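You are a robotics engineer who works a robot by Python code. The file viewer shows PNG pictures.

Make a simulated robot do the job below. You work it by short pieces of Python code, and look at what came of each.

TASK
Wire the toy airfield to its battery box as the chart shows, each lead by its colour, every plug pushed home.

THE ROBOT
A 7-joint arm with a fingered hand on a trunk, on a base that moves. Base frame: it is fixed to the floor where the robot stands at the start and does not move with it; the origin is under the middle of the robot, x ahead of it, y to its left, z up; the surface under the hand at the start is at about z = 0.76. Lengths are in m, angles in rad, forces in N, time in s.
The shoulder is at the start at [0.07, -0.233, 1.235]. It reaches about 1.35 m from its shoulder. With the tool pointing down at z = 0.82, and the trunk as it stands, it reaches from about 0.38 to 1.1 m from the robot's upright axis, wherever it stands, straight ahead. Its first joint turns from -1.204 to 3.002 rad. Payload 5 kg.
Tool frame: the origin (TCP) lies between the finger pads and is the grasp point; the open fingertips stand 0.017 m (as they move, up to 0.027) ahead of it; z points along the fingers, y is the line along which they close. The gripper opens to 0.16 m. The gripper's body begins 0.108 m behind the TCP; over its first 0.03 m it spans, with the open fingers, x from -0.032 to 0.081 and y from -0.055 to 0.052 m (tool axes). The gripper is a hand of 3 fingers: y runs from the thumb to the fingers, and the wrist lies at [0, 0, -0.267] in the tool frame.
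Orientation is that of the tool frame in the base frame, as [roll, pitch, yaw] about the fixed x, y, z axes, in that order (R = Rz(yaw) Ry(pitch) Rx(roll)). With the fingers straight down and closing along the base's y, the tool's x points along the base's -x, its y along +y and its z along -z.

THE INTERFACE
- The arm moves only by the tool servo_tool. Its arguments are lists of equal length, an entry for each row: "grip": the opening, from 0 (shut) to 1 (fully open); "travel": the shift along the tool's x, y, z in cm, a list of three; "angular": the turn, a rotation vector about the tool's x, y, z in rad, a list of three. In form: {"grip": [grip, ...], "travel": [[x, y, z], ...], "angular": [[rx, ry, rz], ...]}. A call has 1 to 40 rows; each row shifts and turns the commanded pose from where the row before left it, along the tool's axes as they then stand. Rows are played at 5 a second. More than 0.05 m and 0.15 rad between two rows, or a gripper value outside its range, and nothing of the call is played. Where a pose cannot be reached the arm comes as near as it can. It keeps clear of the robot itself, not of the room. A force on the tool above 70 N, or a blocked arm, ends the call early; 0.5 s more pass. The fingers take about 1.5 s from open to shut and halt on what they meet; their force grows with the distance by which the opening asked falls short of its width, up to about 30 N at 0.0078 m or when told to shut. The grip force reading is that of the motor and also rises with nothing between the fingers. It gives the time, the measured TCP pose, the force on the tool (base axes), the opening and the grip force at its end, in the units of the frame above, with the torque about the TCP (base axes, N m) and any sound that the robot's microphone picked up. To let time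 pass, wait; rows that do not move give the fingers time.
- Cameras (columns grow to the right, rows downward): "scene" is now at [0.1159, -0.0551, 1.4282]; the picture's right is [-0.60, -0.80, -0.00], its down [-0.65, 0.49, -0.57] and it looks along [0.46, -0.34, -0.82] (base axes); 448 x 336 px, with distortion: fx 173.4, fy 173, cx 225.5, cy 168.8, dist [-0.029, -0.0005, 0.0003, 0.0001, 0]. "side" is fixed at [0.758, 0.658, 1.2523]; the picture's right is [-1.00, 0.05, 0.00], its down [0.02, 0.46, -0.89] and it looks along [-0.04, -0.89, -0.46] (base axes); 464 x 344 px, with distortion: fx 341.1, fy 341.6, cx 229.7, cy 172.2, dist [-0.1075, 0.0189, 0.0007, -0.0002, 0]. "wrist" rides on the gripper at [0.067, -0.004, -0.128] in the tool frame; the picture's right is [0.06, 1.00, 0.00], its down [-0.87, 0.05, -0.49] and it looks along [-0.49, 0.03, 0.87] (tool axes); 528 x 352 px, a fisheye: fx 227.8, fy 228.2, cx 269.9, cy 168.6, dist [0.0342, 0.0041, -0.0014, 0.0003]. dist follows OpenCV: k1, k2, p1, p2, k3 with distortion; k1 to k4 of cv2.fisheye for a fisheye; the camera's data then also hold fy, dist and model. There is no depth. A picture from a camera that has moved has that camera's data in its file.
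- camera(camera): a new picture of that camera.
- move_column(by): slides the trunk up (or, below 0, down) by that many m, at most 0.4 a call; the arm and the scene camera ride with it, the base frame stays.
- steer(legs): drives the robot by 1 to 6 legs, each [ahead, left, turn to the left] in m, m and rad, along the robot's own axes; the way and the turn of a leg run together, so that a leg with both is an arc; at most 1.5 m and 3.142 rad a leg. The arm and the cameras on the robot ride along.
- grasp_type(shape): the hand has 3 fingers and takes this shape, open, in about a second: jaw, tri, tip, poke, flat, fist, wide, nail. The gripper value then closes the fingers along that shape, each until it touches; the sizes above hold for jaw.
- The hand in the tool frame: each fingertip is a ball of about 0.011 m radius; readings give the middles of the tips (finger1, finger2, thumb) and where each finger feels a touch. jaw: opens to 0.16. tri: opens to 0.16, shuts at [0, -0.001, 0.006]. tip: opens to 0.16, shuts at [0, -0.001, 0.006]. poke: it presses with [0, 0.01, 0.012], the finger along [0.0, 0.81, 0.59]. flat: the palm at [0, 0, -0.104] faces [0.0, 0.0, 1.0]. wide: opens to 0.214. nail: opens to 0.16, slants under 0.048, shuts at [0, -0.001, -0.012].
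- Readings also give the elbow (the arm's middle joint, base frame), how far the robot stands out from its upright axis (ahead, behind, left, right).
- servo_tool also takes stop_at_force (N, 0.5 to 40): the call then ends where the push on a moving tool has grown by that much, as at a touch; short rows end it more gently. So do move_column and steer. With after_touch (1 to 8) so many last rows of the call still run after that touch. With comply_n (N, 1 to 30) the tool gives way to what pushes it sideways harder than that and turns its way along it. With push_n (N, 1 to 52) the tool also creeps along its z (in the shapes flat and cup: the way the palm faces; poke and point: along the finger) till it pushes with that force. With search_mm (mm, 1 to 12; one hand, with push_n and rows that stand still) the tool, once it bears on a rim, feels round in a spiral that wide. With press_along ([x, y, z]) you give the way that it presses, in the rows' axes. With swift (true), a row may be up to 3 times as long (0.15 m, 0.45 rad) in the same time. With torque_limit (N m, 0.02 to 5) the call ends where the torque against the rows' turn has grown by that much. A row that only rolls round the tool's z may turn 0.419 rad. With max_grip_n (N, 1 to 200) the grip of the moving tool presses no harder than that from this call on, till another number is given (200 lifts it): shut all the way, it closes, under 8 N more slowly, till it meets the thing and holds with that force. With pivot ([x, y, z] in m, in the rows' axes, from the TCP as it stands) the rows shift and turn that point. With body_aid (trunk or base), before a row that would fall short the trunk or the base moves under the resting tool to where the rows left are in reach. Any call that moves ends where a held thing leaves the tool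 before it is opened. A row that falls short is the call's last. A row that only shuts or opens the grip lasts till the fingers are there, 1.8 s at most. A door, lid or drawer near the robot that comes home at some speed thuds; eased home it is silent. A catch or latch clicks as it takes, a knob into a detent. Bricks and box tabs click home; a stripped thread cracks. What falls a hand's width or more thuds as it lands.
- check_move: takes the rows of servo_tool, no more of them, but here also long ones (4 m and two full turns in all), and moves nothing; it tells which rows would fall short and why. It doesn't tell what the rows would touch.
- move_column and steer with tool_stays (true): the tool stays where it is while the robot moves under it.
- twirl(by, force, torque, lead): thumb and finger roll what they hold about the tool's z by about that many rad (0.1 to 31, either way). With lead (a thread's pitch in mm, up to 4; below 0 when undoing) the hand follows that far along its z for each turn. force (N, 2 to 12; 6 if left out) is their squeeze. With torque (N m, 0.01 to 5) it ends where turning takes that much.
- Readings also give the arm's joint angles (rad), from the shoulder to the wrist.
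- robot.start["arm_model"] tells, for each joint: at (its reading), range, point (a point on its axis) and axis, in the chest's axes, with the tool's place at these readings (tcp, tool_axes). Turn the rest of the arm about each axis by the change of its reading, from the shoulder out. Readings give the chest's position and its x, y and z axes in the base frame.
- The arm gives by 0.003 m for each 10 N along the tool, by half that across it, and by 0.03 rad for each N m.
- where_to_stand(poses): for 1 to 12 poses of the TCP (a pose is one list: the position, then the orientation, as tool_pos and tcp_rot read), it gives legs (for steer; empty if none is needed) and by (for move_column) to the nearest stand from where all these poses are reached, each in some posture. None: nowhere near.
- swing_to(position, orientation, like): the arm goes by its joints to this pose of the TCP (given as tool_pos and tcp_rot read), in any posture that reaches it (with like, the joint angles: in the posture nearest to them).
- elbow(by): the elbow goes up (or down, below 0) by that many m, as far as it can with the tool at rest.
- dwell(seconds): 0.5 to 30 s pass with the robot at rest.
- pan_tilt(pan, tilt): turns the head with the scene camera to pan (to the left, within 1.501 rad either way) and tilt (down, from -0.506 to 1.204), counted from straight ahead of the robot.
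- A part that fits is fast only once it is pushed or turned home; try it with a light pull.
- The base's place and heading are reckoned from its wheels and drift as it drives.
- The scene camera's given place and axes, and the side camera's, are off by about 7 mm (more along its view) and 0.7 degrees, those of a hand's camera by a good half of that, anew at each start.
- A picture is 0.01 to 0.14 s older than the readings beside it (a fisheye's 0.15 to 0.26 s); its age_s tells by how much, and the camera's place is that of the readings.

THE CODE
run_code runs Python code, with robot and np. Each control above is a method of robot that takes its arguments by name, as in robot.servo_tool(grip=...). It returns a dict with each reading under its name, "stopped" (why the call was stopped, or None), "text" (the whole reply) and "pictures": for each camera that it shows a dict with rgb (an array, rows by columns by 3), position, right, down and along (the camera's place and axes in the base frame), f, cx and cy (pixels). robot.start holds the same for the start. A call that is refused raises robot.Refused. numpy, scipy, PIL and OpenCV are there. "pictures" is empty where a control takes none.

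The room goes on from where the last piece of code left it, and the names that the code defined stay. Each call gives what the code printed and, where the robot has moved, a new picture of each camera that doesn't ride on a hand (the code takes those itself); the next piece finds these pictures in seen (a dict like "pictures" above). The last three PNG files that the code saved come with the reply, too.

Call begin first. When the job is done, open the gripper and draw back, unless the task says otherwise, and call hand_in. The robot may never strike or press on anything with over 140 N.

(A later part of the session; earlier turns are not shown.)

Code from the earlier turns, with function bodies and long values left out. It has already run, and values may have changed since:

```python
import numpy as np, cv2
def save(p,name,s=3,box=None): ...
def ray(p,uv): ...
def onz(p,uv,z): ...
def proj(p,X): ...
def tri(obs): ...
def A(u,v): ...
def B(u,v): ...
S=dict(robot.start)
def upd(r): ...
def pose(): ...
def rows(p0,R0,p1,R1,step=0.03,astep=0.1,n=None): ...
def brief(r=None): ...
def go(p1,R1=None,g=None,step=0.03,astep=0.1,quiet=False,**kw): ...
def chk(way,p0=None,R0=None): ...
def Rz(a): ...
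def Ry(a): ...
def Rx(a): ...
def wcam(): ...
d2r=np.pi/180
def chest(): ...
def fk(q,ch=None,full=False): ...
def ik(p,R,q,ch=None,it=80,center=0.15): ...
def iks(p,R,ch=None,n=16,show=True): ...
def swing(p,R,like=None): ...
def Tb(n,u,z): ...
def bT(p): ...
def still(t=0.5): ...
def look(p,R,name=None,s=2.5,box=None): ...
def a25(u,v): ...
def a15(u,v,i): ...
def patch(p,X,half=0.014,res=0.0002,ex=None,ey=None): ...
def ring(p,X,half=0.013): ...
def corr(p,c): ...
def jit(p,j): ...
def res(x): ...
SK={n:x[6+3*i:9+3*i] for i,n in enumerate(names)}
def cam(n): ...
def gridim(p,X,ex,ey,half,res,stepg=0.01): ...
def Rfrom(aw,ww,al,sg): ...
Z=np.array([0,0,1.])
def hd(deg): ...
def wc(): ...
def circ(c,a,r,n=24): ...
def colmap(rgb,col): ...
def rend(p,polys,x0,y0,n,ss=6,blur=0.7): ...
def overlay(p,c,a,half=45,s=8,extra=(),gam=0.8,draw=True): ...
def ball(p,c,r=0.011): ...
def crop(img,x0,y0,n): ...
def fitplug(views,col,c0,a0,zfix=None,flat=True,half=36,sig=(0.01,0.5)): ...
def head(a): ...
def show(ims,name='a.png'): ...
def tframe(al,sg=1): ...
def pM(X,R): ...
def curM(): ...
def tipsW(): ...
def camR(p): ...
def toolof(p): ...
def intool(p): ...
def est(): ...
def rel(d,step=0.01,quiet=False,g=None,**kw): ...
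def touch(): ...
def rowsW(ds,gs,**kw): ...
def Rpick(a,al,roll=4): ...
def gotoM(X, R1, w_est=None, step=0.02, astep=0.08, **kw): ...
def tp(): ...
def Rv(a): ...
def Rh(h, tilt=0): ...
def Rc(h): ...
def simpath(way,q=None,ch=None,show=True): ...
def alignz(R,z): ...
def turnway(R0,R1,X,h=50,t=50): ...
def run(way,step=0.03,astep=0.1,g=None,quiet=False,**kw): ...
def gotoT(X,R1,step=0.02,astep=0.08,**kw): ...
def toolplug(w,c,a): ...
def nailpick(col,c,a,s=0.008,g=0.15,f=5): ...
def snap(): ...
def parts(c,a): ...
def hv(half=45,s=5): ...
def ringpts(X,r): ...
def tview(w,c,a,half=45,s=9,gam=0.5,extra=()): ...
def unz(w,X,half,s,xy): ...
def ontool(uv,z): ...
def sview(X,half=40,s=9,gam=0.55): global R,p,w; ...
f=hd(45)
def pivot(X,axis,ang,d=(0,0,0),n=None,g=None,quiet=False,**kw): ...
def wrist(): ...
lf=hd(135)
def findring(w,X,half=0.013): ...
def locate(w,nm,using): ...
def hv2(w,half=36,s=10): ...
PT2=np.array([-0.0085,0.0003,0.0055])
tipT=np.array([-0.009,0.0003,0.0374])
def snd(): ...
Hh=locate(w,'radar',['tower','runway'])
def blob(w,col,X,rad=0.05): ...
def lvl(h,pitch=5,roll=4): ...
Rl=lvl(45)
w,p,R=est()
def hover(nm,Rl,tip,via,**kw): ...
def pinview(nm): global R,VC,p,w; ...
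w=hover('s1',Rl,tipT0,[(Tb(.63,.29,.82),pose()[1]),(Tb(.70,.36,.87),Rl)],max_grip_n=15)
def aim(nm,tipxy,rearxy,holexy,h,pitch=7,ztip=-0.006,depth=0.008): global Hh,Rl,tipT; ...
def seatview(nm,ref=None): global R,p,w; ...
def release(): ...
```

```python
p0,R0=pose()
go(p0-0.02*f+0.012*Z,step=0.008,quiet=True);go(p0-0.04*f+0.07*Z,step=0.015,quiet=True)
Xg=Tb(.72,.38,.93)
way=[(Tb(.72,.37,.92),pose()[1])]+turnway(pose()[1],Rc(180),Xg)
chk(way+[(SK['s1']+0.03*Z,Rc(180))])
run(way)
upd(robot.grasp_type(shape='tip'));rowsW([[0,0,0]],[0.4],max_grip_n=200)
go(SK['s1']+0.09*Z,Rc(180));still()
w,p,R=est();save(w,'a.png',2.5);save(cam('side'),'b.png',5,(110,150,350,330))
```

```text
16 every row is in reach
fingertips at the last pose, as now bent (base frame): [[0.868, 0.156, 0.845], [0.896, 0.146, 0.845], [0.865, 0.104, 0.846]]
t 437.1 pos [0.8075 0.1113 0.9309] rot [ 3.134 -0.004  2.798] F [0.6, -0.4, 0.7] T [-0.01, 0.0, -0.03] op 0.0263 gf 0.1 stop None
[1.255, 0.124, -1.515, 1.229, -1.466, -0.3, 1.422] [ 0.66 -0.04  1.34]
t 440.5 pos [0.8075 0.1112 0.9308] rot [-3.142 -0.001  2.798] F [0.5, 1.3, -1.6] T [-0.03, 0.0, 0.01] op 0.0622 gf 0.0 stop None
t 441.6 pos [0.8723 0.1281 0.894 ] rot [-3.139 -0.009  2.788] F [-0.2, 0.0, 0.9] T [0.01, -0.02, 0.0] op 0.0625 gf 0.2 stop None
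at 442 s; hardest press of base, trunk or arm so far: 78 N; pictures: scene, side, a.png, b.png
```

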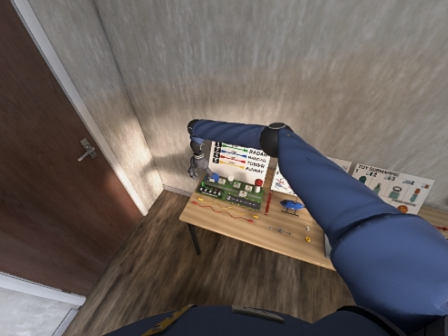

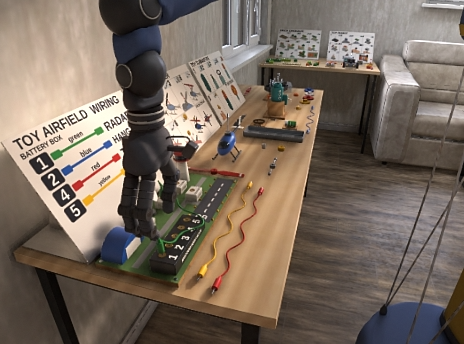

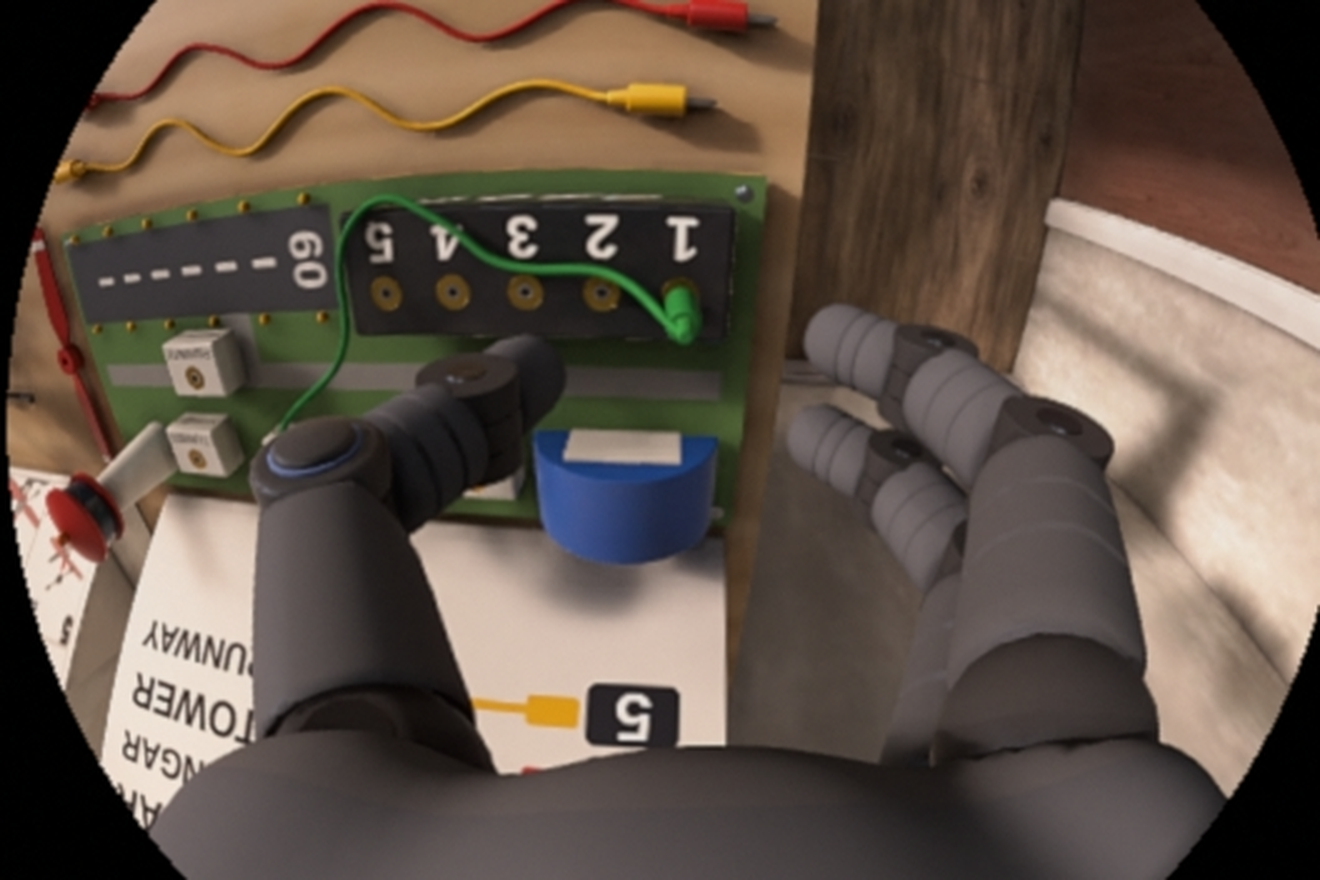

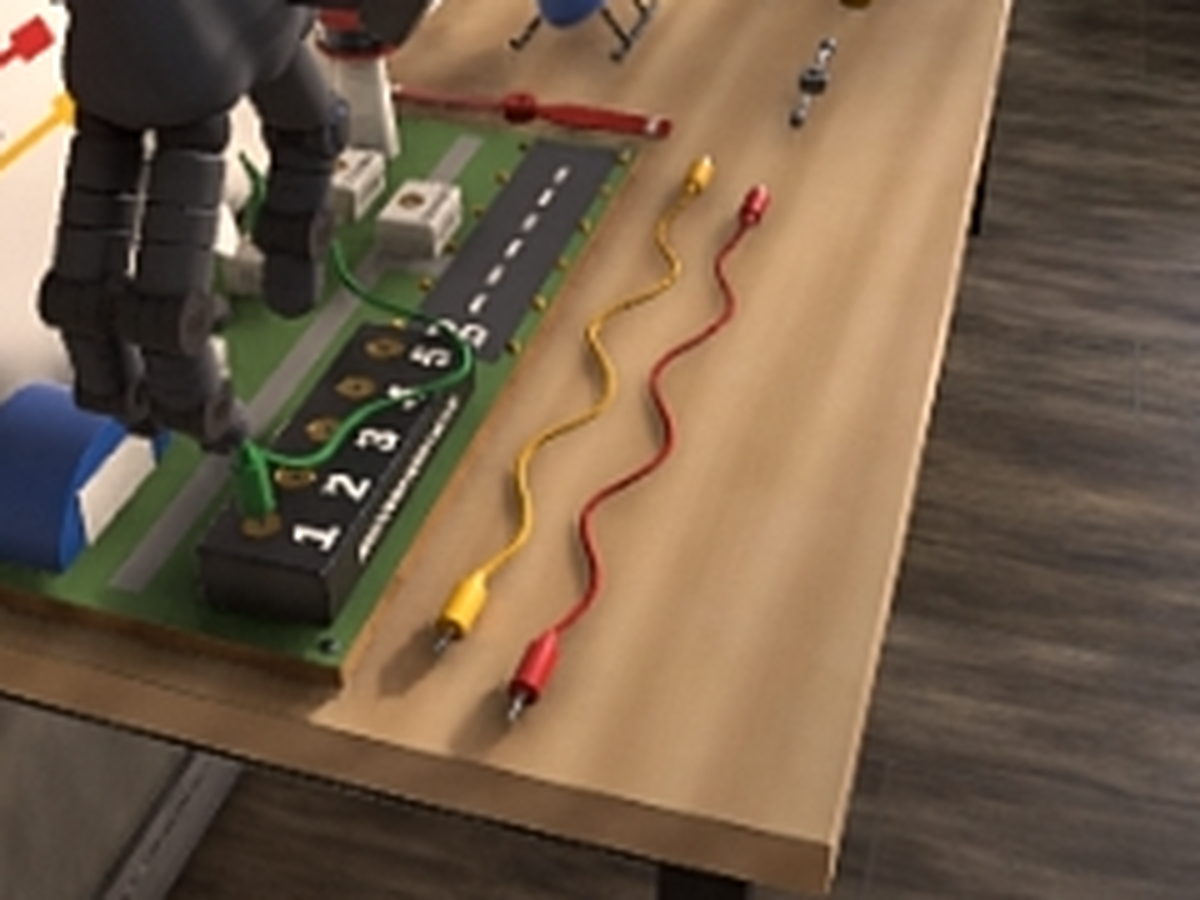

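```python
def pinch(nm,R1,side,refs,col,hgt=0.025):
    global w,p,R,Hh,PT2
    PT2=np.array([-0.0008+side*0.0077,0.0003,0.0055])
    go(SK[nm]+0.085*Z-R1@PT2,R1,g=0.22,quiet=True);still()
    w,p,R=est();Hh=locate(w,nm,refs)
    gotoT(Hh+0.042*Z-R1@PT2,R1,step=0.012,stop_at_force=3,quiet=True);still()
    w,p,R=est();Hh=locate(w,nm,refs)
    gotoT(Hh+hgt*Z-R1@PT2,R1,step=0.006,stop_at_force=3,g=0.17,quiet=True);still();tp()
    w,p,R=est();Hh=locate(w,nm,refs);i1=overlay(w,Hh+0.019*Z,-Z,half=40,s=9,gam=0.55);hT=toolplug(w,Hh+hgt*Z,-Z)[0];print('axis in tool',hT)
    d=hT-PT2;d[2]=0
    rowsW([R1@d]+[[0,0,0]]*5,[0.15,0.1,0.07,0.05,0.05,0.05],max_grip_n=5);tp();print(R1.T@np.array(S['mean force']))
    w,p,R=est();i2=overlay(w,Hh+0.019*Z,-Z,half=40,s=9,gam=0.55,draw=False);print('axis in tool',toolplug(w,Hh+hgt*Z,-Z)[0])
    show([i1,i2])
R1=Rc(-90);chk([(SK['s1']+0.09*Z,R1)])
pinch('s1',R1,+1,['s3','s4','s5','s2'],'green')
```

```text
6 every row is in reach
fingertips at the last pose, as now bent (base frame): [[0.83, 0.127, 0.885], [0.841, 0.155, 0.885], [0.916, 0.112, 0.887]]
offset mm [-1.2  0.4  0. ] 3
offset mm [-1.4  0.8  0. ] 2
[[0.0154, 0.0239, 0.007], [-0.0153, 0.0237, 0.0065], [-0.0005, -0.0255, 0.0051]] no touch
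offset mm [-1.5 -0.   0. ] 2
axis in tool [0.0073 0.0018 0.006 ]
t 453.2 pos [0.8741 0.1345 0.8321] rot [-3.138  0.001 -1.92 ] F [0.2, 0.0, -0.4] T [-0.02, -0.02, 0.02] op 0.0094 gf 4.8 stop None
[[0.0152, 0.0138, 0.0056], [-0.0161, 0.0129, 0.0051], [0.0001, -0.0145, 0.0047]] [[0.0094, 0.0073, 0.0047], None, [0.0039, -0.0037, 0.0038]]
[ 0.1519 -0.4597 -0.01  ]
axis in tool [0.0083 0.0017 0.0066]
at 453 s; hardest press of base, trunk or arm so far: 78 N; pictures: scene, side, a.png
```

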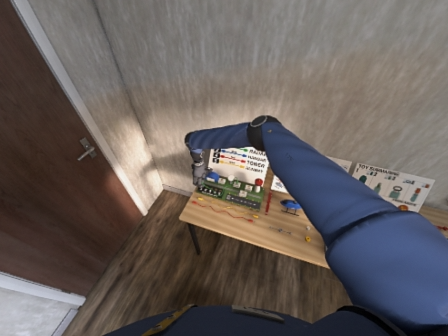

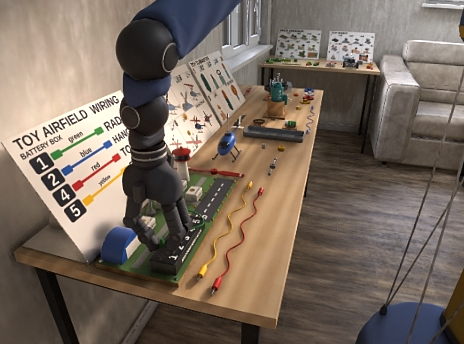

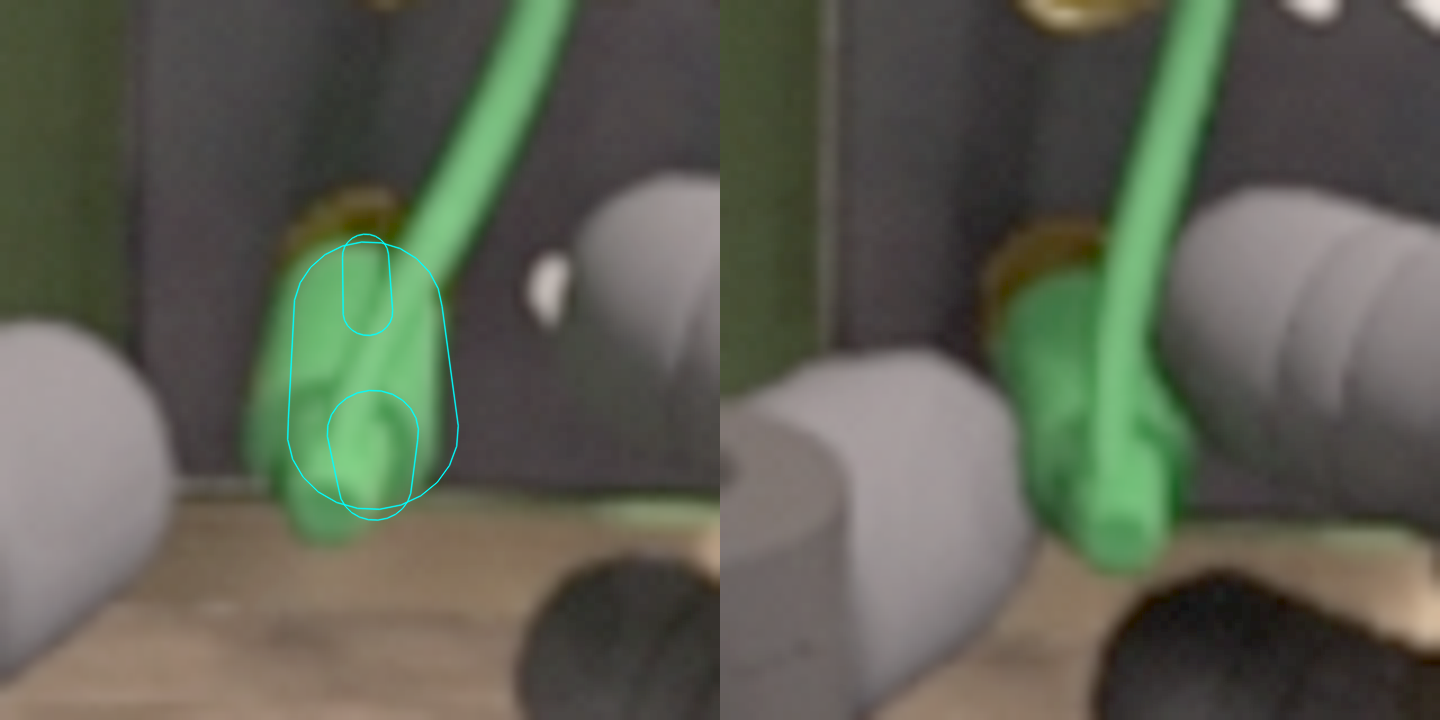

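```python
def pushhome(R1,n=8,f=16):
    got=False
    for i in range(n):
        Fl=np.array(S.get('mean force',[0,0,0]),float);Fl[2]=0
        d=np.clip(Fl*0.00012,-0.0004,0.0004)
        r=rowsW([-0.001*Z+d]*2+[[0,0,0]]*2,[0]*4,max_grip_n=f);print('  ',R1.T@np.array(S['mean force']),snd(),S.get('touch'))
        if snd(): got=True;break
        if r['stopped'] or S['mean force'][2]>18: break
    if got:
        rowsW([-0.0005*Z]*2+[[0,0,0]]*2,[0]*4);print('  ',R1.T@np.array(S['mean force']),snd())
    return got
def letgo(nm,refs):
    global w,p,R
    rowsW([0.001*Z]*3+[[0,0,0]]*3,[0,0,0.03,0.1,0.17,0.17]);tp();print(snd())
    w,p,R=est();Hh=locate(w,nm,refs);show([overlay(w,Hh+0.012*Z,-Z,half=40,s=9,gam=0.6,draw=d_) for d_ in (0,1)])
rowsW([-0.0008*R1[:,1]]+[[0,0,0]]*4,[0.02,0,0,0,0],max_grip_n=16);tp()
ok=pushhome(R1);print(ok)
if ok: letgo('s1',['s2','s3'])
else: w,p,R=est();show([hv2(w,40,9)])
```

```text
t 454.4 pos [0.8743 0.1343 0.8321] rot [-3.138  0.001 -1.92 ] F [1.4, -1.0, 0.1] T [0.01, 0.03, -0.01] op 0.0049 gf 16.0 stop None
[[0.0148, 0.0151, 0.0064], [-0.0144, 0.0036, 0.0018], [0.0, -0.0113, 0.004]] [[0.0101, 0.0088, 0.0059], None, [0.0034, -0.0021, 0.0044]]
t 455.6 pos [0.8746 0.1343 0.8316] rot [-3.139 -0.001 -1.918] F [0.0, -1.5, 3.7] T [-0.04, 0.09, -0.01] op 0.0033 gf 16.1 stop None
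   [ 0.7714 -0.3659 -4.02  ] [] [[0.0106, 0.0082, 0.0063], None, [0.0027, -0.0019, 0.0042]]
t 456.5 pos [0.8745 0.135  0.8313] rot [-3.138 -0.001 -1.918] F [0.4, -0.7, 6.8] T [-0.04, 0.03, -0.01] op 0.0037 gf 15.7 stop None
   [ 1.3975 -0.8385 -7.05  ] [] [[0.0099, 0.0082, 0.0059], None, [0.0029, -0.0011, 0.0033]]
t 457.4 pos [0.8749 0.1339 0.8298] rot [-3.138 -0.001 -1.918] F [0.4, -0.3, 9.0] T [-0.04, 0.05, 0.0] op 0.0038 gf 16.0 stop None
   [ 0.6269 -0.7922 -9.15  ] [] [[0.0096, 0.0092, 0.0056], None, [0.003, -0.0016, 0.0041]]
t 458.3 pos [0.8754 0.1326 0.8314] rot [-3.138 -0.001 -1.918] F [0.7, -0.3, 13.0] T [-0.08, 0.09, 0.02] op 0.004 gf 16.3 stop None
   [  0.8507  -0.8204 -13.05  ] [] [[0.0099, 0.0101, 0.0054], None, [0.0022, -0.0014, 0.0029]]
t 459.2 pos [0.8758 0.133  0.8285] rot [-3.139 -0.001 -1.918] F [0.2, -0.9, 13.7] T [-0.05, 0.09, 0.0] op 0.0037 gf 16.0 stop None
   [  1.5537  -1.1402 -13.94  ] [] [[0.0098, 0.0108, 0.0057], None, [0.0016, -0.001, 0.0027]]
t 460.1 pos [0.8752 0.1335 0.8247] rot [-3.139 -0.001 -1.918] F [-1.6, -2.4, 5.9] T [-0.05, 0.09, 0.0] op 0.0031 gf 15.8 stop None
   [ 2.0779  0.4462 -6.6   ] [] [[0.01, 0.0067, 0.006], None, [0.0013, -0.0032, 0.0037]]
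t 461.0 pos [0.8745 0.1341 0.8239] rot [-3.138  0.001 -1.918] F [-0.9, -1.8, 10.7] T [-0.06, 0.08, 0.03] op 0.0032 gf 16.7 stop None
   [  2.6544  -0.4553 -10.56  ] [] [[0.0102, 0.0072, 0.006], None, [0.0003, -0.0033, 0.003]]
t 461.9 pos [0.8757 0.1332 0.8198] rot [-3.139 -0.001 -1.918] F [-0.1, -2.6, 7.4] T [-0.03, 0.09, 0.04] op 0.0032 gf 16.3 stop None
   [ 2.826  -0.8902 -7.99  ] [] [[0.0104, 0.0072, 0.0074], None, [0.0013, -0.0036, 0.0019]]
False
at 462 s; hardest press of base, trunk or arm so far: 78 N; pictures: scene, side, a.png
```

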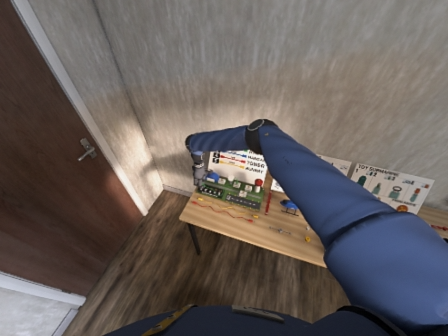

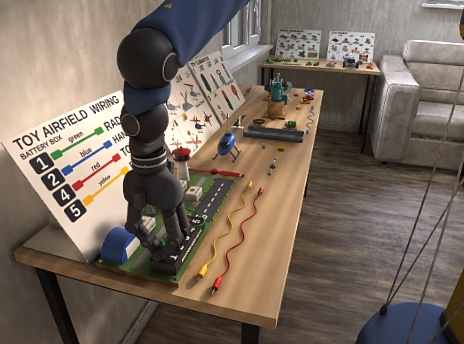

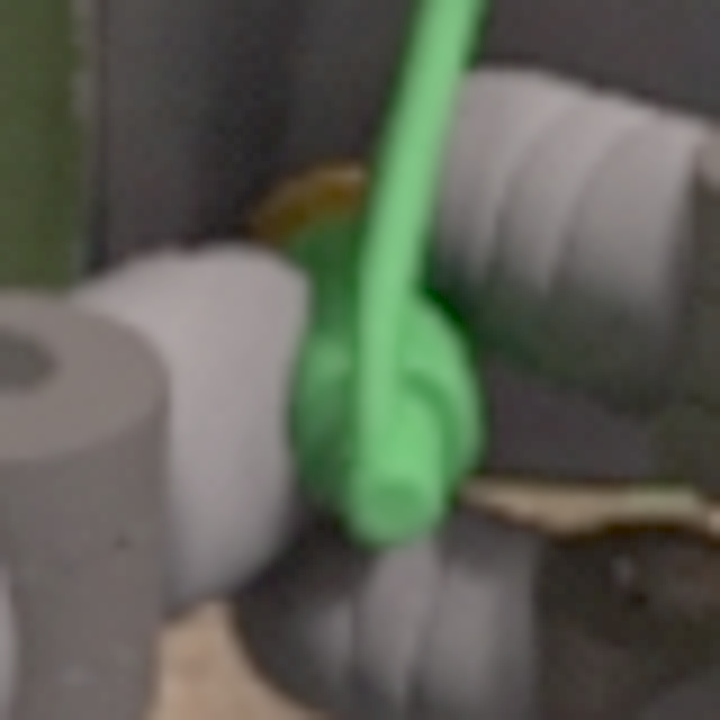

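```python
rowsW([0.001*Z]*3+[[0,0,0]]*3,[0,0,0.03,0.1,0.17,0.17]);tp();print(snd())
rel(0.009*Z,step=0.004,quiet=True);still()
w,p,R=est();Hh=locate(w,'s1',['s2','s3']);print(toolplug(w,Hh+0.025*Z,-Z)[0])
show([overlay(w,Hh+0.012*Z,-Z,half=40,s=9,gam=0.6,draw=d_) for d_ in (0,1)]);save(cam('side'),'b.png',10,(120,210,210,290))
```

```text
t 467.2 pos [0.8741 0.1308 0.8212] rot [-3.139  0.001 -1.918] F [-0.6, -0.5, 3.0] T [-0.02, 0.08, -0.02] op 0.0278 gf 0.0 stop None
[[0.0147, 0.0265, 0.0071], [-0.0146, 0.025, 0.0056], [-0.0002, -0.0258, 0.0048]] [[0.0149, 0.0254, 0.019], [-0.0117, 0.0247, 0.019], None]
[]
offset mm [-1.8  1.2  0. ] 2
[0.0035 0.0018 0.0027]
at 469 s; hardest press of base, trunk or arm so far: 78 N; pictures: scene, side, a.png, b.png
```

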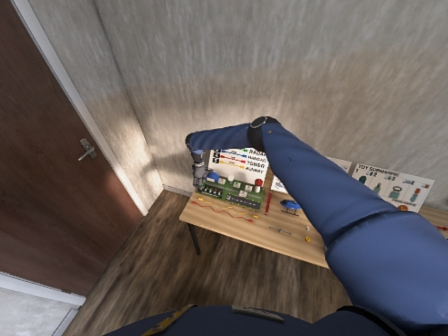

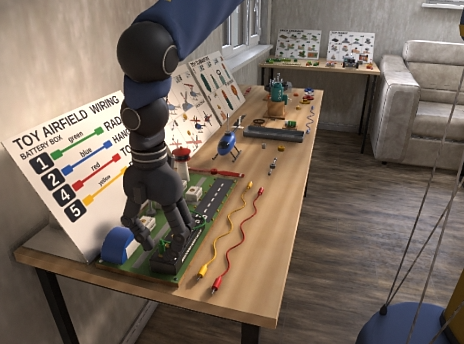

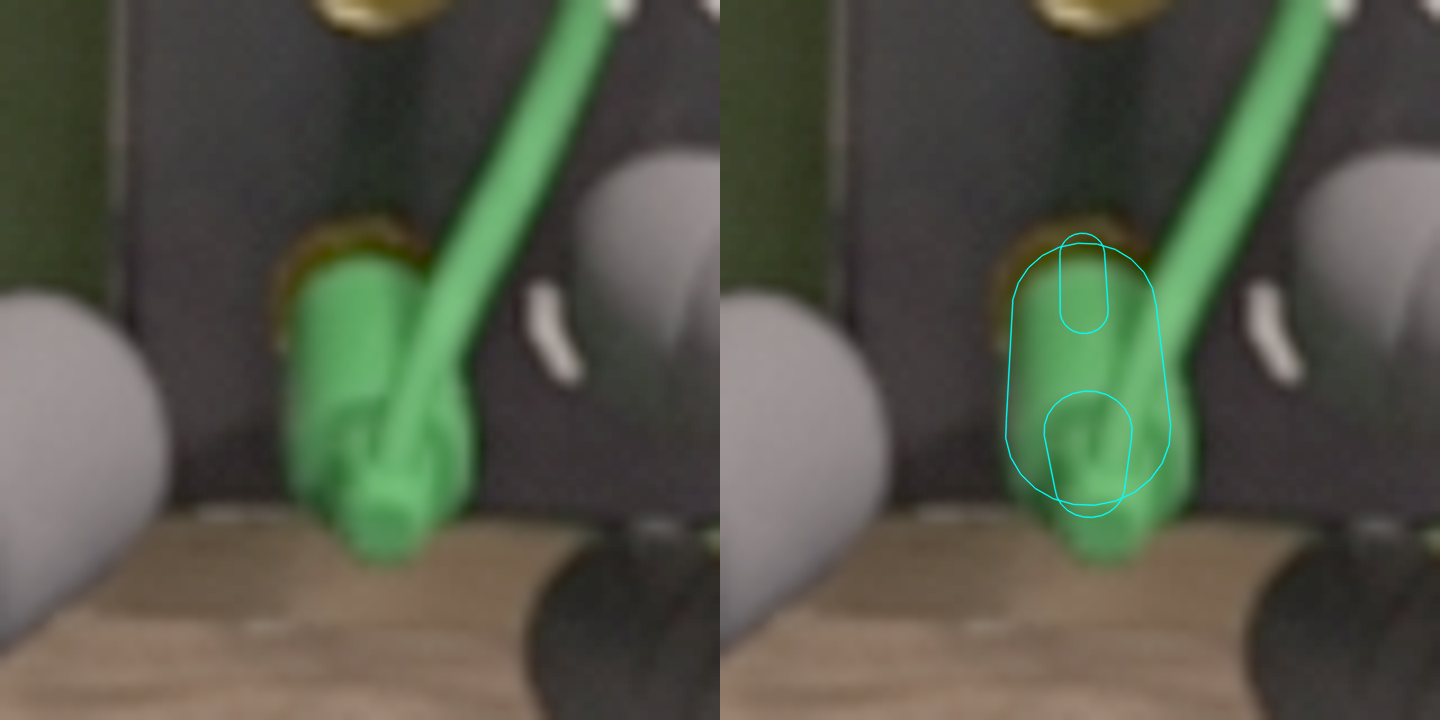

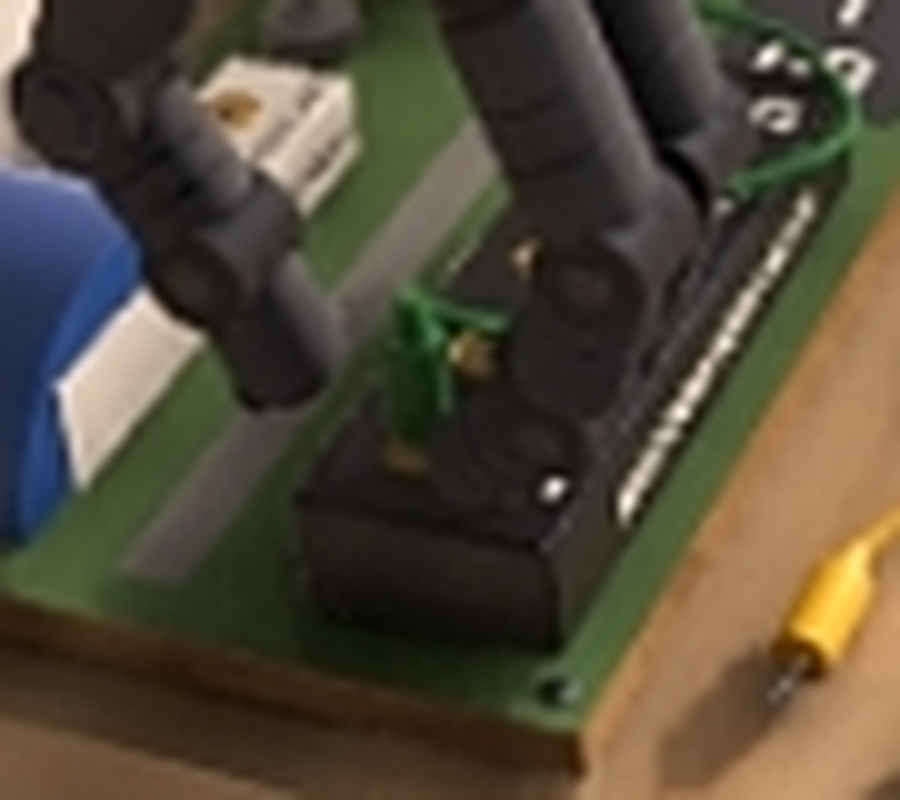

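```python
PT2=np.array([0.0082,0.002,0.0055])
Hh=locate(w,'s1',['s2','s3']);Hh=Hh+Tb(0.0003,-0.0003,0)
gotoT(Hh+0.028*Z-R1@PT2,R1,step=0.004,quiet=True);still()
w,p,R=est();Hh=locate(w,'s1',['s2','s3']);print(toolplug(w,Hh+0.025*Z,-Z)[0])
i0=overlay(w,Hh+0.019*Z,-Z,half=30,s=8,gam=0.55)
rowsW([[0,0,0]]*5,[0.1,0.07,0.05,0.05,0.05],max_grip_n=5);tp();print(R1.T@np.array(S['mean force']))
w,p,R=est();i1=overlay(w,Hh+0.019*Z,-Z,half=30,s=8,gam=0.55)
rowsW([[0,0,0]]*5,[0.02,0,0,0,0],max_grip_n=22);tp();print(R1.T@np.array(S['mean force']))
w,p,R=est();i2=overlay(w,Hh+0.019*Z,-Z,half=30,s=8,gam=0.55)
show([i0,i1,i2])
```

```text
offset mm [-1.8  1.2  0. ] 2
offset mm [-2.3  2.   0. ] 2
[0.0086 0.0015 0.0086]
t 472.1 pos [0.8764 0.1369 0.8349] rot [-3.138  0.001 -1.92 ] F [0.2, 0.7, 0.1] T [-0.03, 0.02, 0.02] op 0.0094 gf 0.0 stop None
[[0.0151, 0.0152, 0.0058], [-0.015, 0.0158, 0.0056], [0.0001, -0.0157, 0.0047]] [[0.0115, 0.0056, 0.0058], None, None]
[-0.0795 -0.0136 -0.1   ]
t 473.5 pos [0.8766 0.1366 0.8344] rot [-3.139  0.001 -1.92 ] F [0.3, -0.6, 0.2] T [-0.02, 0.05, -0.01] op 0.0049 gf 20.1 stop None
[[0.0151, 0.0152, 0.0058], [-0.015, 0.0036, 0.0025], [-0.0004, -0.0103, 0.0035]] [[0.0116, 0.0082, 0.0059], None, [0.0042, -0.0033, 0.0029]]
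[ 0.2777  0.0905 -0.3   ]
at 474 s; hardest press of base, trunk or arm so far: 78 N; pictures: scene, side, a.png
```

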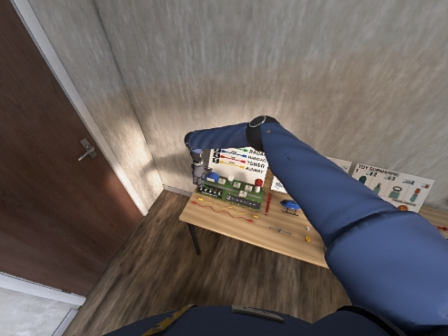

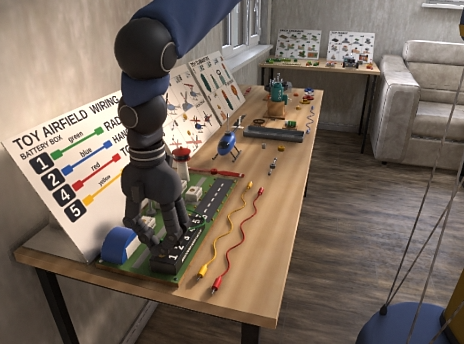

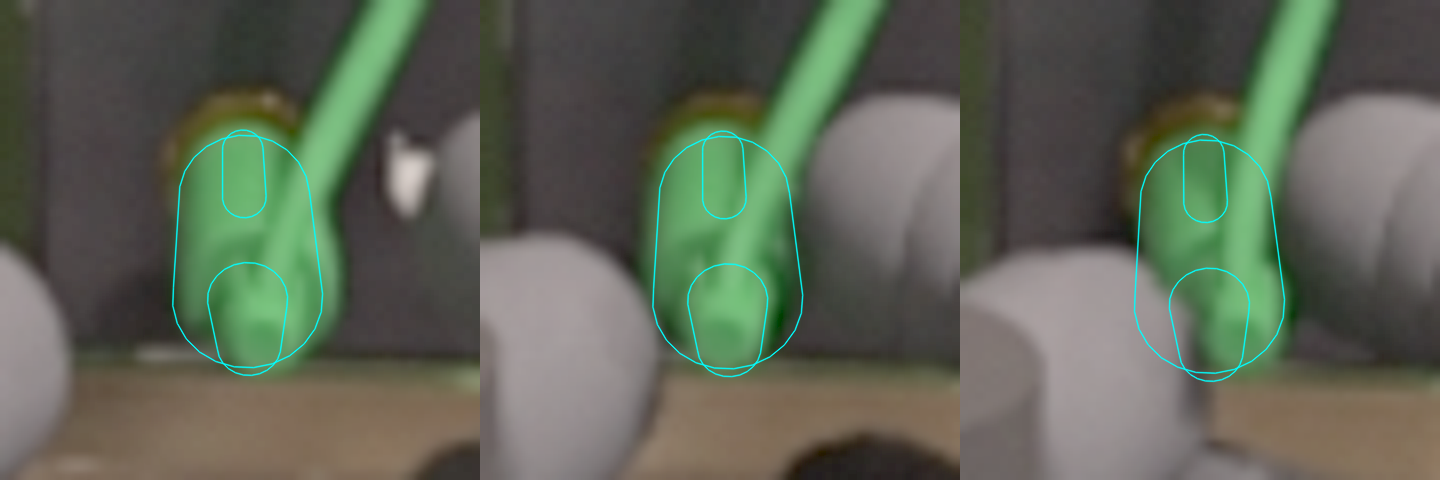

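```python
rowsW([-0.0008*R1[:,1]]*2+[[0,0,0]]*2,[0]*4);print(R1.T@np.array(S['mean force']))
w,p,R=est();i2=overlay(w,Hh+0.019*Z,-Z,half=30,s=8,gam=0.55)
ok=pushhome(R1,n=7,f=22);print(ok)
w,p,R=est();i3=overlay(w,Hh+0.012*Z,-Z,half=30,s=8,gam=0.55);show([i2,i3],'b.png')
if ok: letgo('s1',['s2','s3'])
```

```text
t 474.8 pos [0.8756 0.1352 0.8344] rot [-3.141 -0.001 -1.929] F [-0.5, -0.3, -0.6] T [0.01, 0.04, -0.04] op 0.0039 gf 22.3 stop None
[0.876  0.7986 0.49  ]
t 475.7 pos [0.8759 0.1352 0.8343] rot [-3.141 -0.002 -1.927] F [-0.7, -0.3, 3.4] T [-0.03, 0.08, -0.02] op 0.0029 gf 21.9 stop None
   [ 0.8622  0.6439 -3.14  ] [] [[0.0118, 0.009, 0.0057], None, [0.0036, -0.002, 0.0039]]
t 476.6 pos [0.8774 0.1358 0.8341] rot [-3.141 -0.002 -1.927] F [-0.8, -0.3, 7.5] T [-0.05, 0.1, 0.01] op 0.0029 gf 21.8 stop None
   [ 0.5471  1.0353 -7.23  ] [] [[0.0126, 0.0095, 0.0058], None, [0.0036, -0.0018, 0.0023]]
t 477.5 pos [0.8776 0.1358 0.8337] rot [ 3.141 -0.002 -1.927] F [-1.2, -0.5, 9.5] T [-0.07, 0.11, -0.02] op 0.0029 gf 22.2 stop None
   [ 0.4105  1.4788 -9.45  ] [] [[0.0115, 0.0089, 0.0072], None, [0.003, -0.0018, 0.0028]]
t 478.4 pos [0.8771 0.136  0.8344] rot [-3.141 -0.003 -1.926] F [0.1, -0.2, 11.6] T [-0.06, 0.13, -0.03] op 0.003 gf 22.4 stop None
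   [  0.7484  -0.166  -11.35  ] [] [[0.0121, 0.0088, 0.0061], None, [0.0031, -0.0018, 0.0036]]
t 479.3 pos [0.8768 0.1352 0.8291] rot [-3.141 -0.002 -1.926] F [-1.4, -0.2, 8.4] T [-0.09, 0.12, 0.0] op 0.003 gf 22.0 stop None
   [ 0.7215  1.5146 -8.32  ] ['heard: snap'] [[0.0117, 0.0089, 0.0066], None, [0.0033, -0.0019, 0.0026]]
t 480.2 pos [0.8768 0.1356 0.8288] rot [-3.141 -0.002 -1.927] F [-1.6, -1.1, 8.6] T [-0.07, 0.14, -0.01] op 0.003 gf 21.9 stop None
   [ 1.0408  0.813  -8.78  ] []
True
t 482.3 pos [0.8766 0.1356 0.8271] rot [-3.139  0.    -1.927] F [-0.2, -0.2, -0.7] T [0.0, -0.01, 0.03] op 0.0253 gf 0.0 stop None
[[0.0151, 0.0235, 0.0055], [-0.0142, 0.0243, 0.0061], [-0.0003, -0.0254, 0.0051]] no touch
[]
offset mm [-0.8  1.2  0. ] 2
at 482 s; hardest press of base, trunk or arm so far: 78 N; pictures: scene, side, b.png, a.png
```

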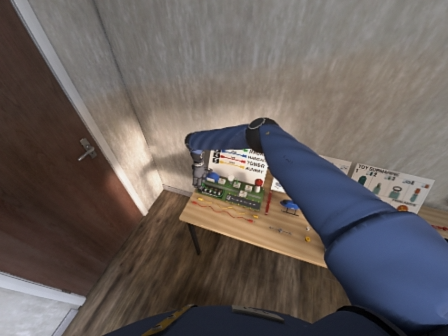

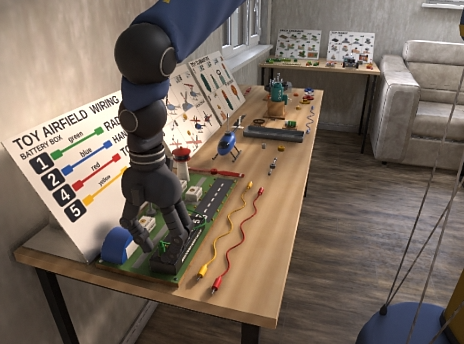

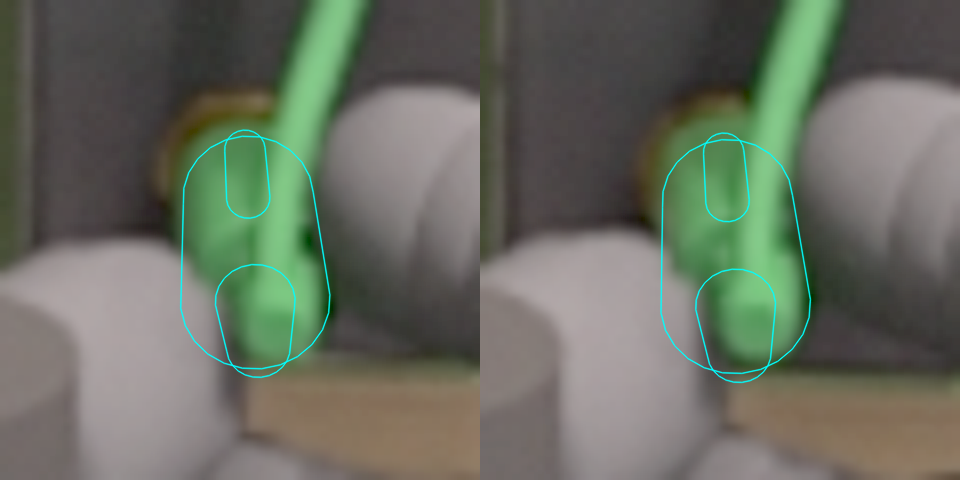

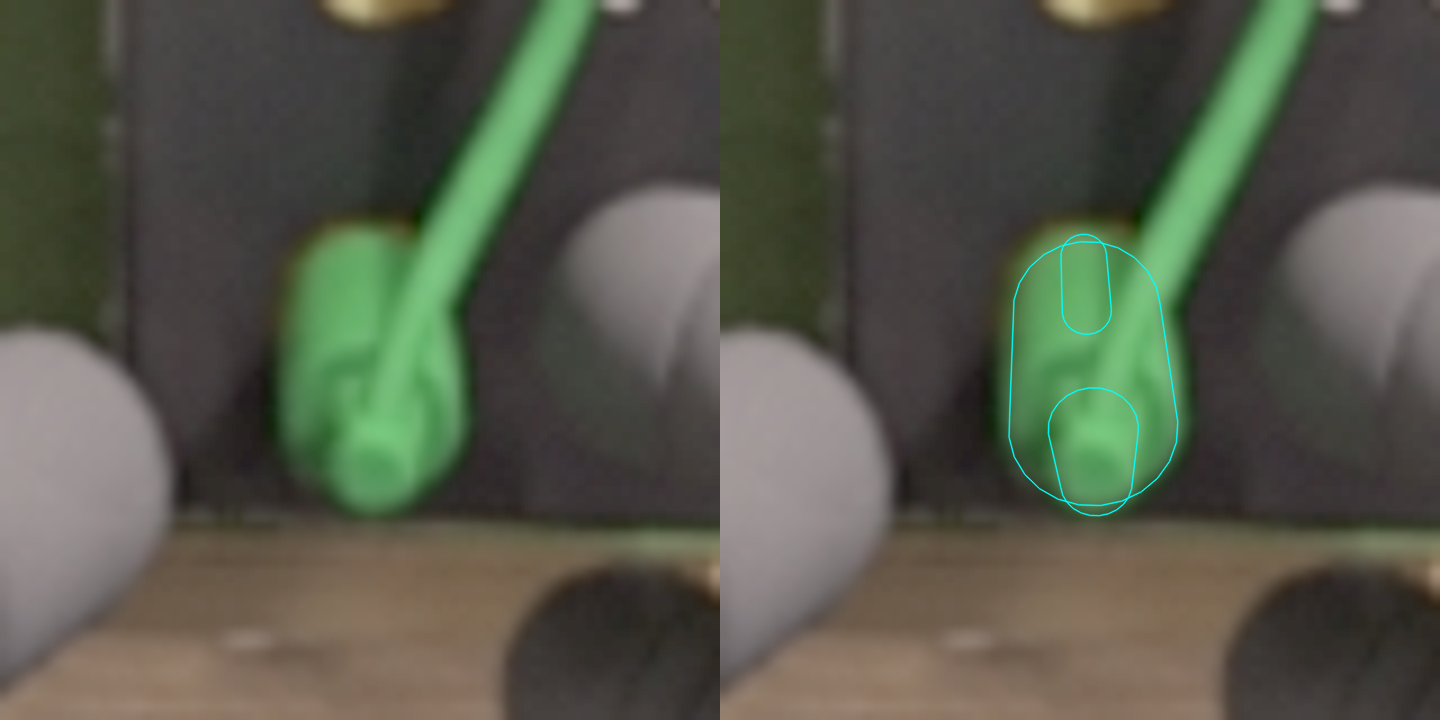

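```python
rel(0.07*Z,step=0.015,quiet=True)
go(Tb(.79,.31,.90),Rc(180),g=0.6,quiet=True);still();w,p,R=est();wA=w
def top(w,X,half,res=0.0004,gam=0.8):
    im,Q=patch(w,np.array(X),half,res);im=(255*(im/255.)**gam).astype(np.uint8).copy();n=im.shape[0];c=bT(X)
    for k in np.arange(np.ceil((c[1]-half)/0.05),np.floor((c[1]+half)/0.05)+1)*0.05:
        x=int(n/2-(k-c[1])/res);cv2.line(im,(x,0),(x,12),(255,255,0),1);cv2.putText(im,'u%.2f'%k,(x+2,22),cv2.FONT_HERSHEY_SIMPLEX,0.45,(255,255,0))
    for k in np.arange(np.ceil((c[0]-half)/0.05),np.floor((c[0]+half)/0.05)+1)*0.05:
        y=int(n/2-(k-c[0])/res);cv2.line(im,(0,y),(12,y),(255,255,0),1);cv2.putText(im,'n%.2f'%k,(14,y+4),cv2.FONT_HERSHEY_SIMPLEX,0.45,(255,255,0))
    return im
show([top(w,Tb(.80,.30,.803),0.17)]);save(cam('side'),'b.png',5,(110,150,350,330))
```

```text
at 488 s; hardest press of base, trunk or arm so far: 78 N; pictures: scene, side, a.png, b.png
```

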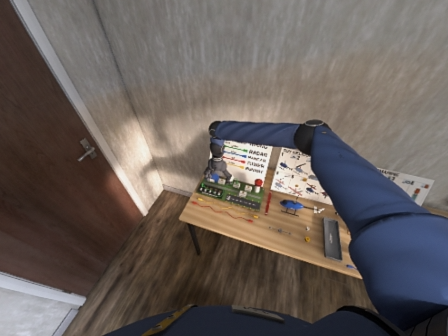

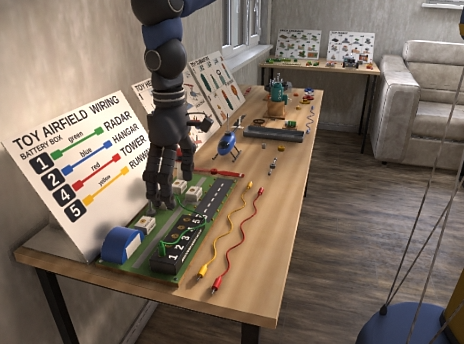

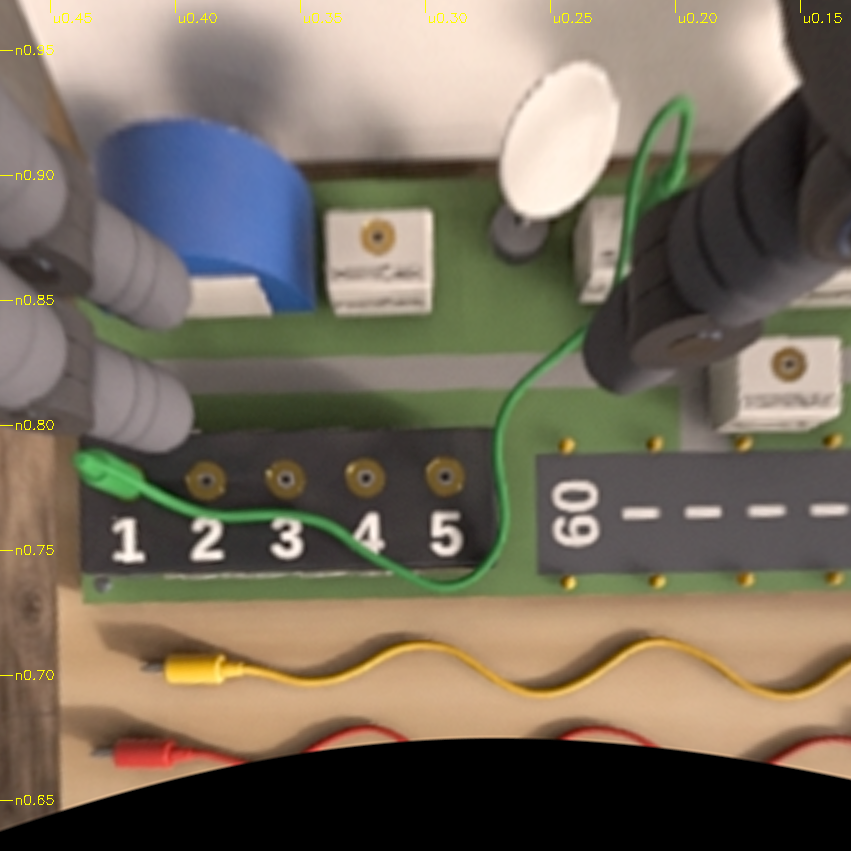

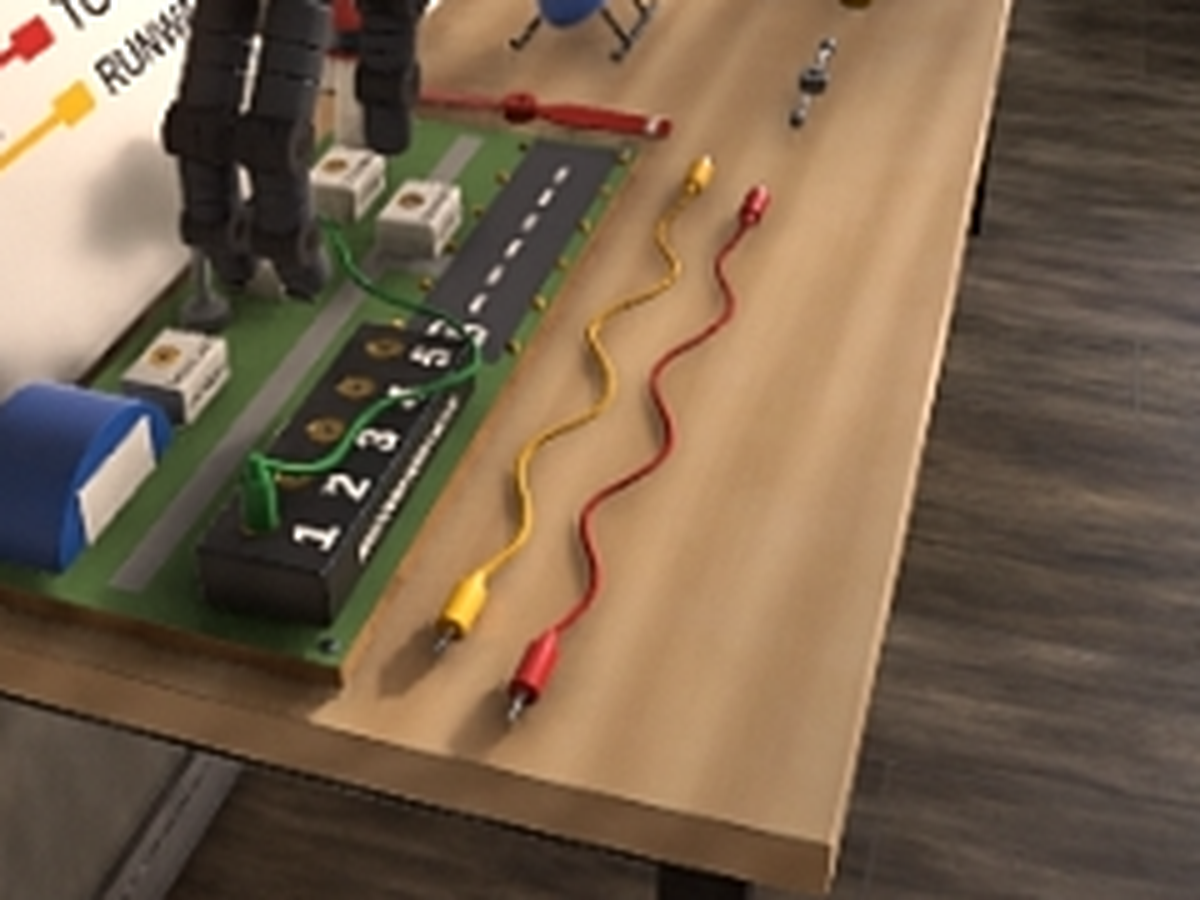

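```python
go(Tb(.66,.25,.98),Rc(200),quiet=True)
print(S['joint angles'])
for u_ in (-0.45,-0.65):
    print(u_);iks(Tb(.58,u_,.76),Rc(-90),n=10);iks(Tb(.58,u_,.95),Rc(-90),n=10)
chk([(Tb(.62,0,.98),Rc(-90)),(Tb(.60,-.45,.98),Rc(-90)),(Tb(.58,-.45,.76),Rc(-90))])
```

```text
[1.536, 0.325, -1.895, 1.731, -1.248, -0.096, 1.391]
-0.45
[ 0.31  1.43 -1.14  1.85 -0.78 -0.33 -0.98] 0.66 [ 0.12 -0.78  1.41]
[ 1.27  0.08  2.22  1.83  1.04 -0.44  0.03] 0.35 [ 0.6  -0.3   1.32]
[-0.16  0.08  0.62  1.86  0.69 -1.83  2.21] 0.18 [ 0.01 -0.3   0.96]
[ 0.69  1.67 -1.28  2.12 -1.02 -0.22 -0.82] 0.4 [ 0.07 -0.79  1.53]
[ 0.38  1.68 -1.    2.12 -0.98 -0.21 -0.81] 0.39 [ 0.08 -0.79  1.55]
[-0.15  1.76 -0.57  2.13 -0.84 -0.18 -0.78] 0.39 [ 0.12 -0.78  1.59]
[ 1.69  0.17  2.18  2.12  0.97 -0.21 -0.27] 0.39 [ 0.62 -0.36  1.55]
[-0.86  1.34  0.51  2.1  -1.32 -0.31 -0.88] 0.14 [ 0.01 -0.78  1.42]
-0.65
[ 0.34  1.57 -1.35  1.61 -0.57 -0.03 -1.2 ] 0.9 [ 0.09 -0.79  1.48]
[-0.02  0.19  0.97  1.6   0.63 -1.8   1.9 ] 0.21 [ 0.08 -0.37  0.97]
[ 2.81  1.58  2.47  1.61 -0.57 -0.03 -1.2 ] 0.09 [ 0.09 -0.79  1.48]
[-1.08  1.64 -0.01  1.62 -0.48 -0.   -1.14] 0.07 [ 0.13 -0.79  1.5 ]
[ 0.53  1.84 -1.32  1.86 -0.77  0.03 -1.15] 0.66 [ 0.03 -0.78  1.61]
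[ 1.73  0.54  2.12  1.85  0.93 -0.03 -0.42] 0.44 [ 0.54 -0.54  1.57]
[-1.04  1.14  0.86  1.79 -1.4  -0.25 -1.37] 0.07 [-0.09 -0.75  1.39]
11 every row is in reach
fingertips at the last pose, as now bent (base frame): [[0.328, -0.615, 0.755], [0.338, -0.587, 0.755], [0.444, -0.642, 0.756]]
at 490 s; hardest press of base, trunk or arm so far: 78 N; pictures: scene, side
```

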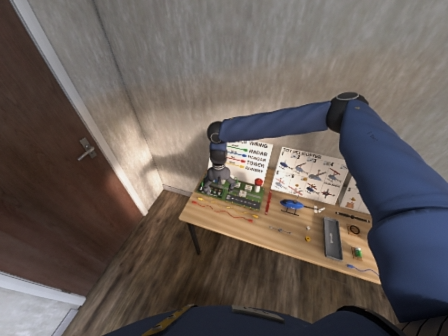

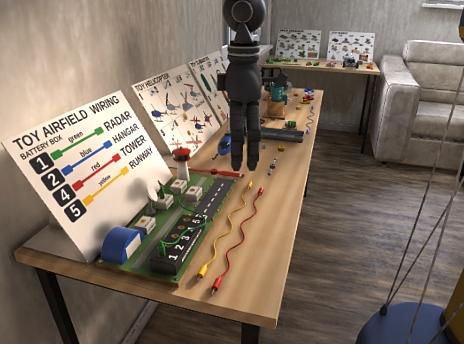

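```python
run([(Tb(.62,0,1.0),Rc(-90)),(Tb(.59,-.50,1.0),Rc(-90))],step=0.04,g=0.8);still()
upd(robot.pan_tilt(pan=-0.6,tilt=0.9))
w,p,R=est();wB=w;save(w,'a.png',2.5);show([top(w,Tb(.62,-.58,.765),0.32,0.0006)],'b.png')
```

```text
t 495.3 pos [ 0.3803 -0.6727  1.003 ] rot [ 3.139  0.008 -1.924] F [-0.3, -0.9, -0.6] T [-0.06, 0.04, 0.0] op 0.1269 gf 0.0 stop None
[1.716, 1.784, -2.019, 2.107, -1.319, -0.182, -0.911] [ 0.26 -0.74  1.48]
at 497 s; hardest press of base, trunk or arm so far: 78 N; pictures: scene, side, a.png, b.png
```

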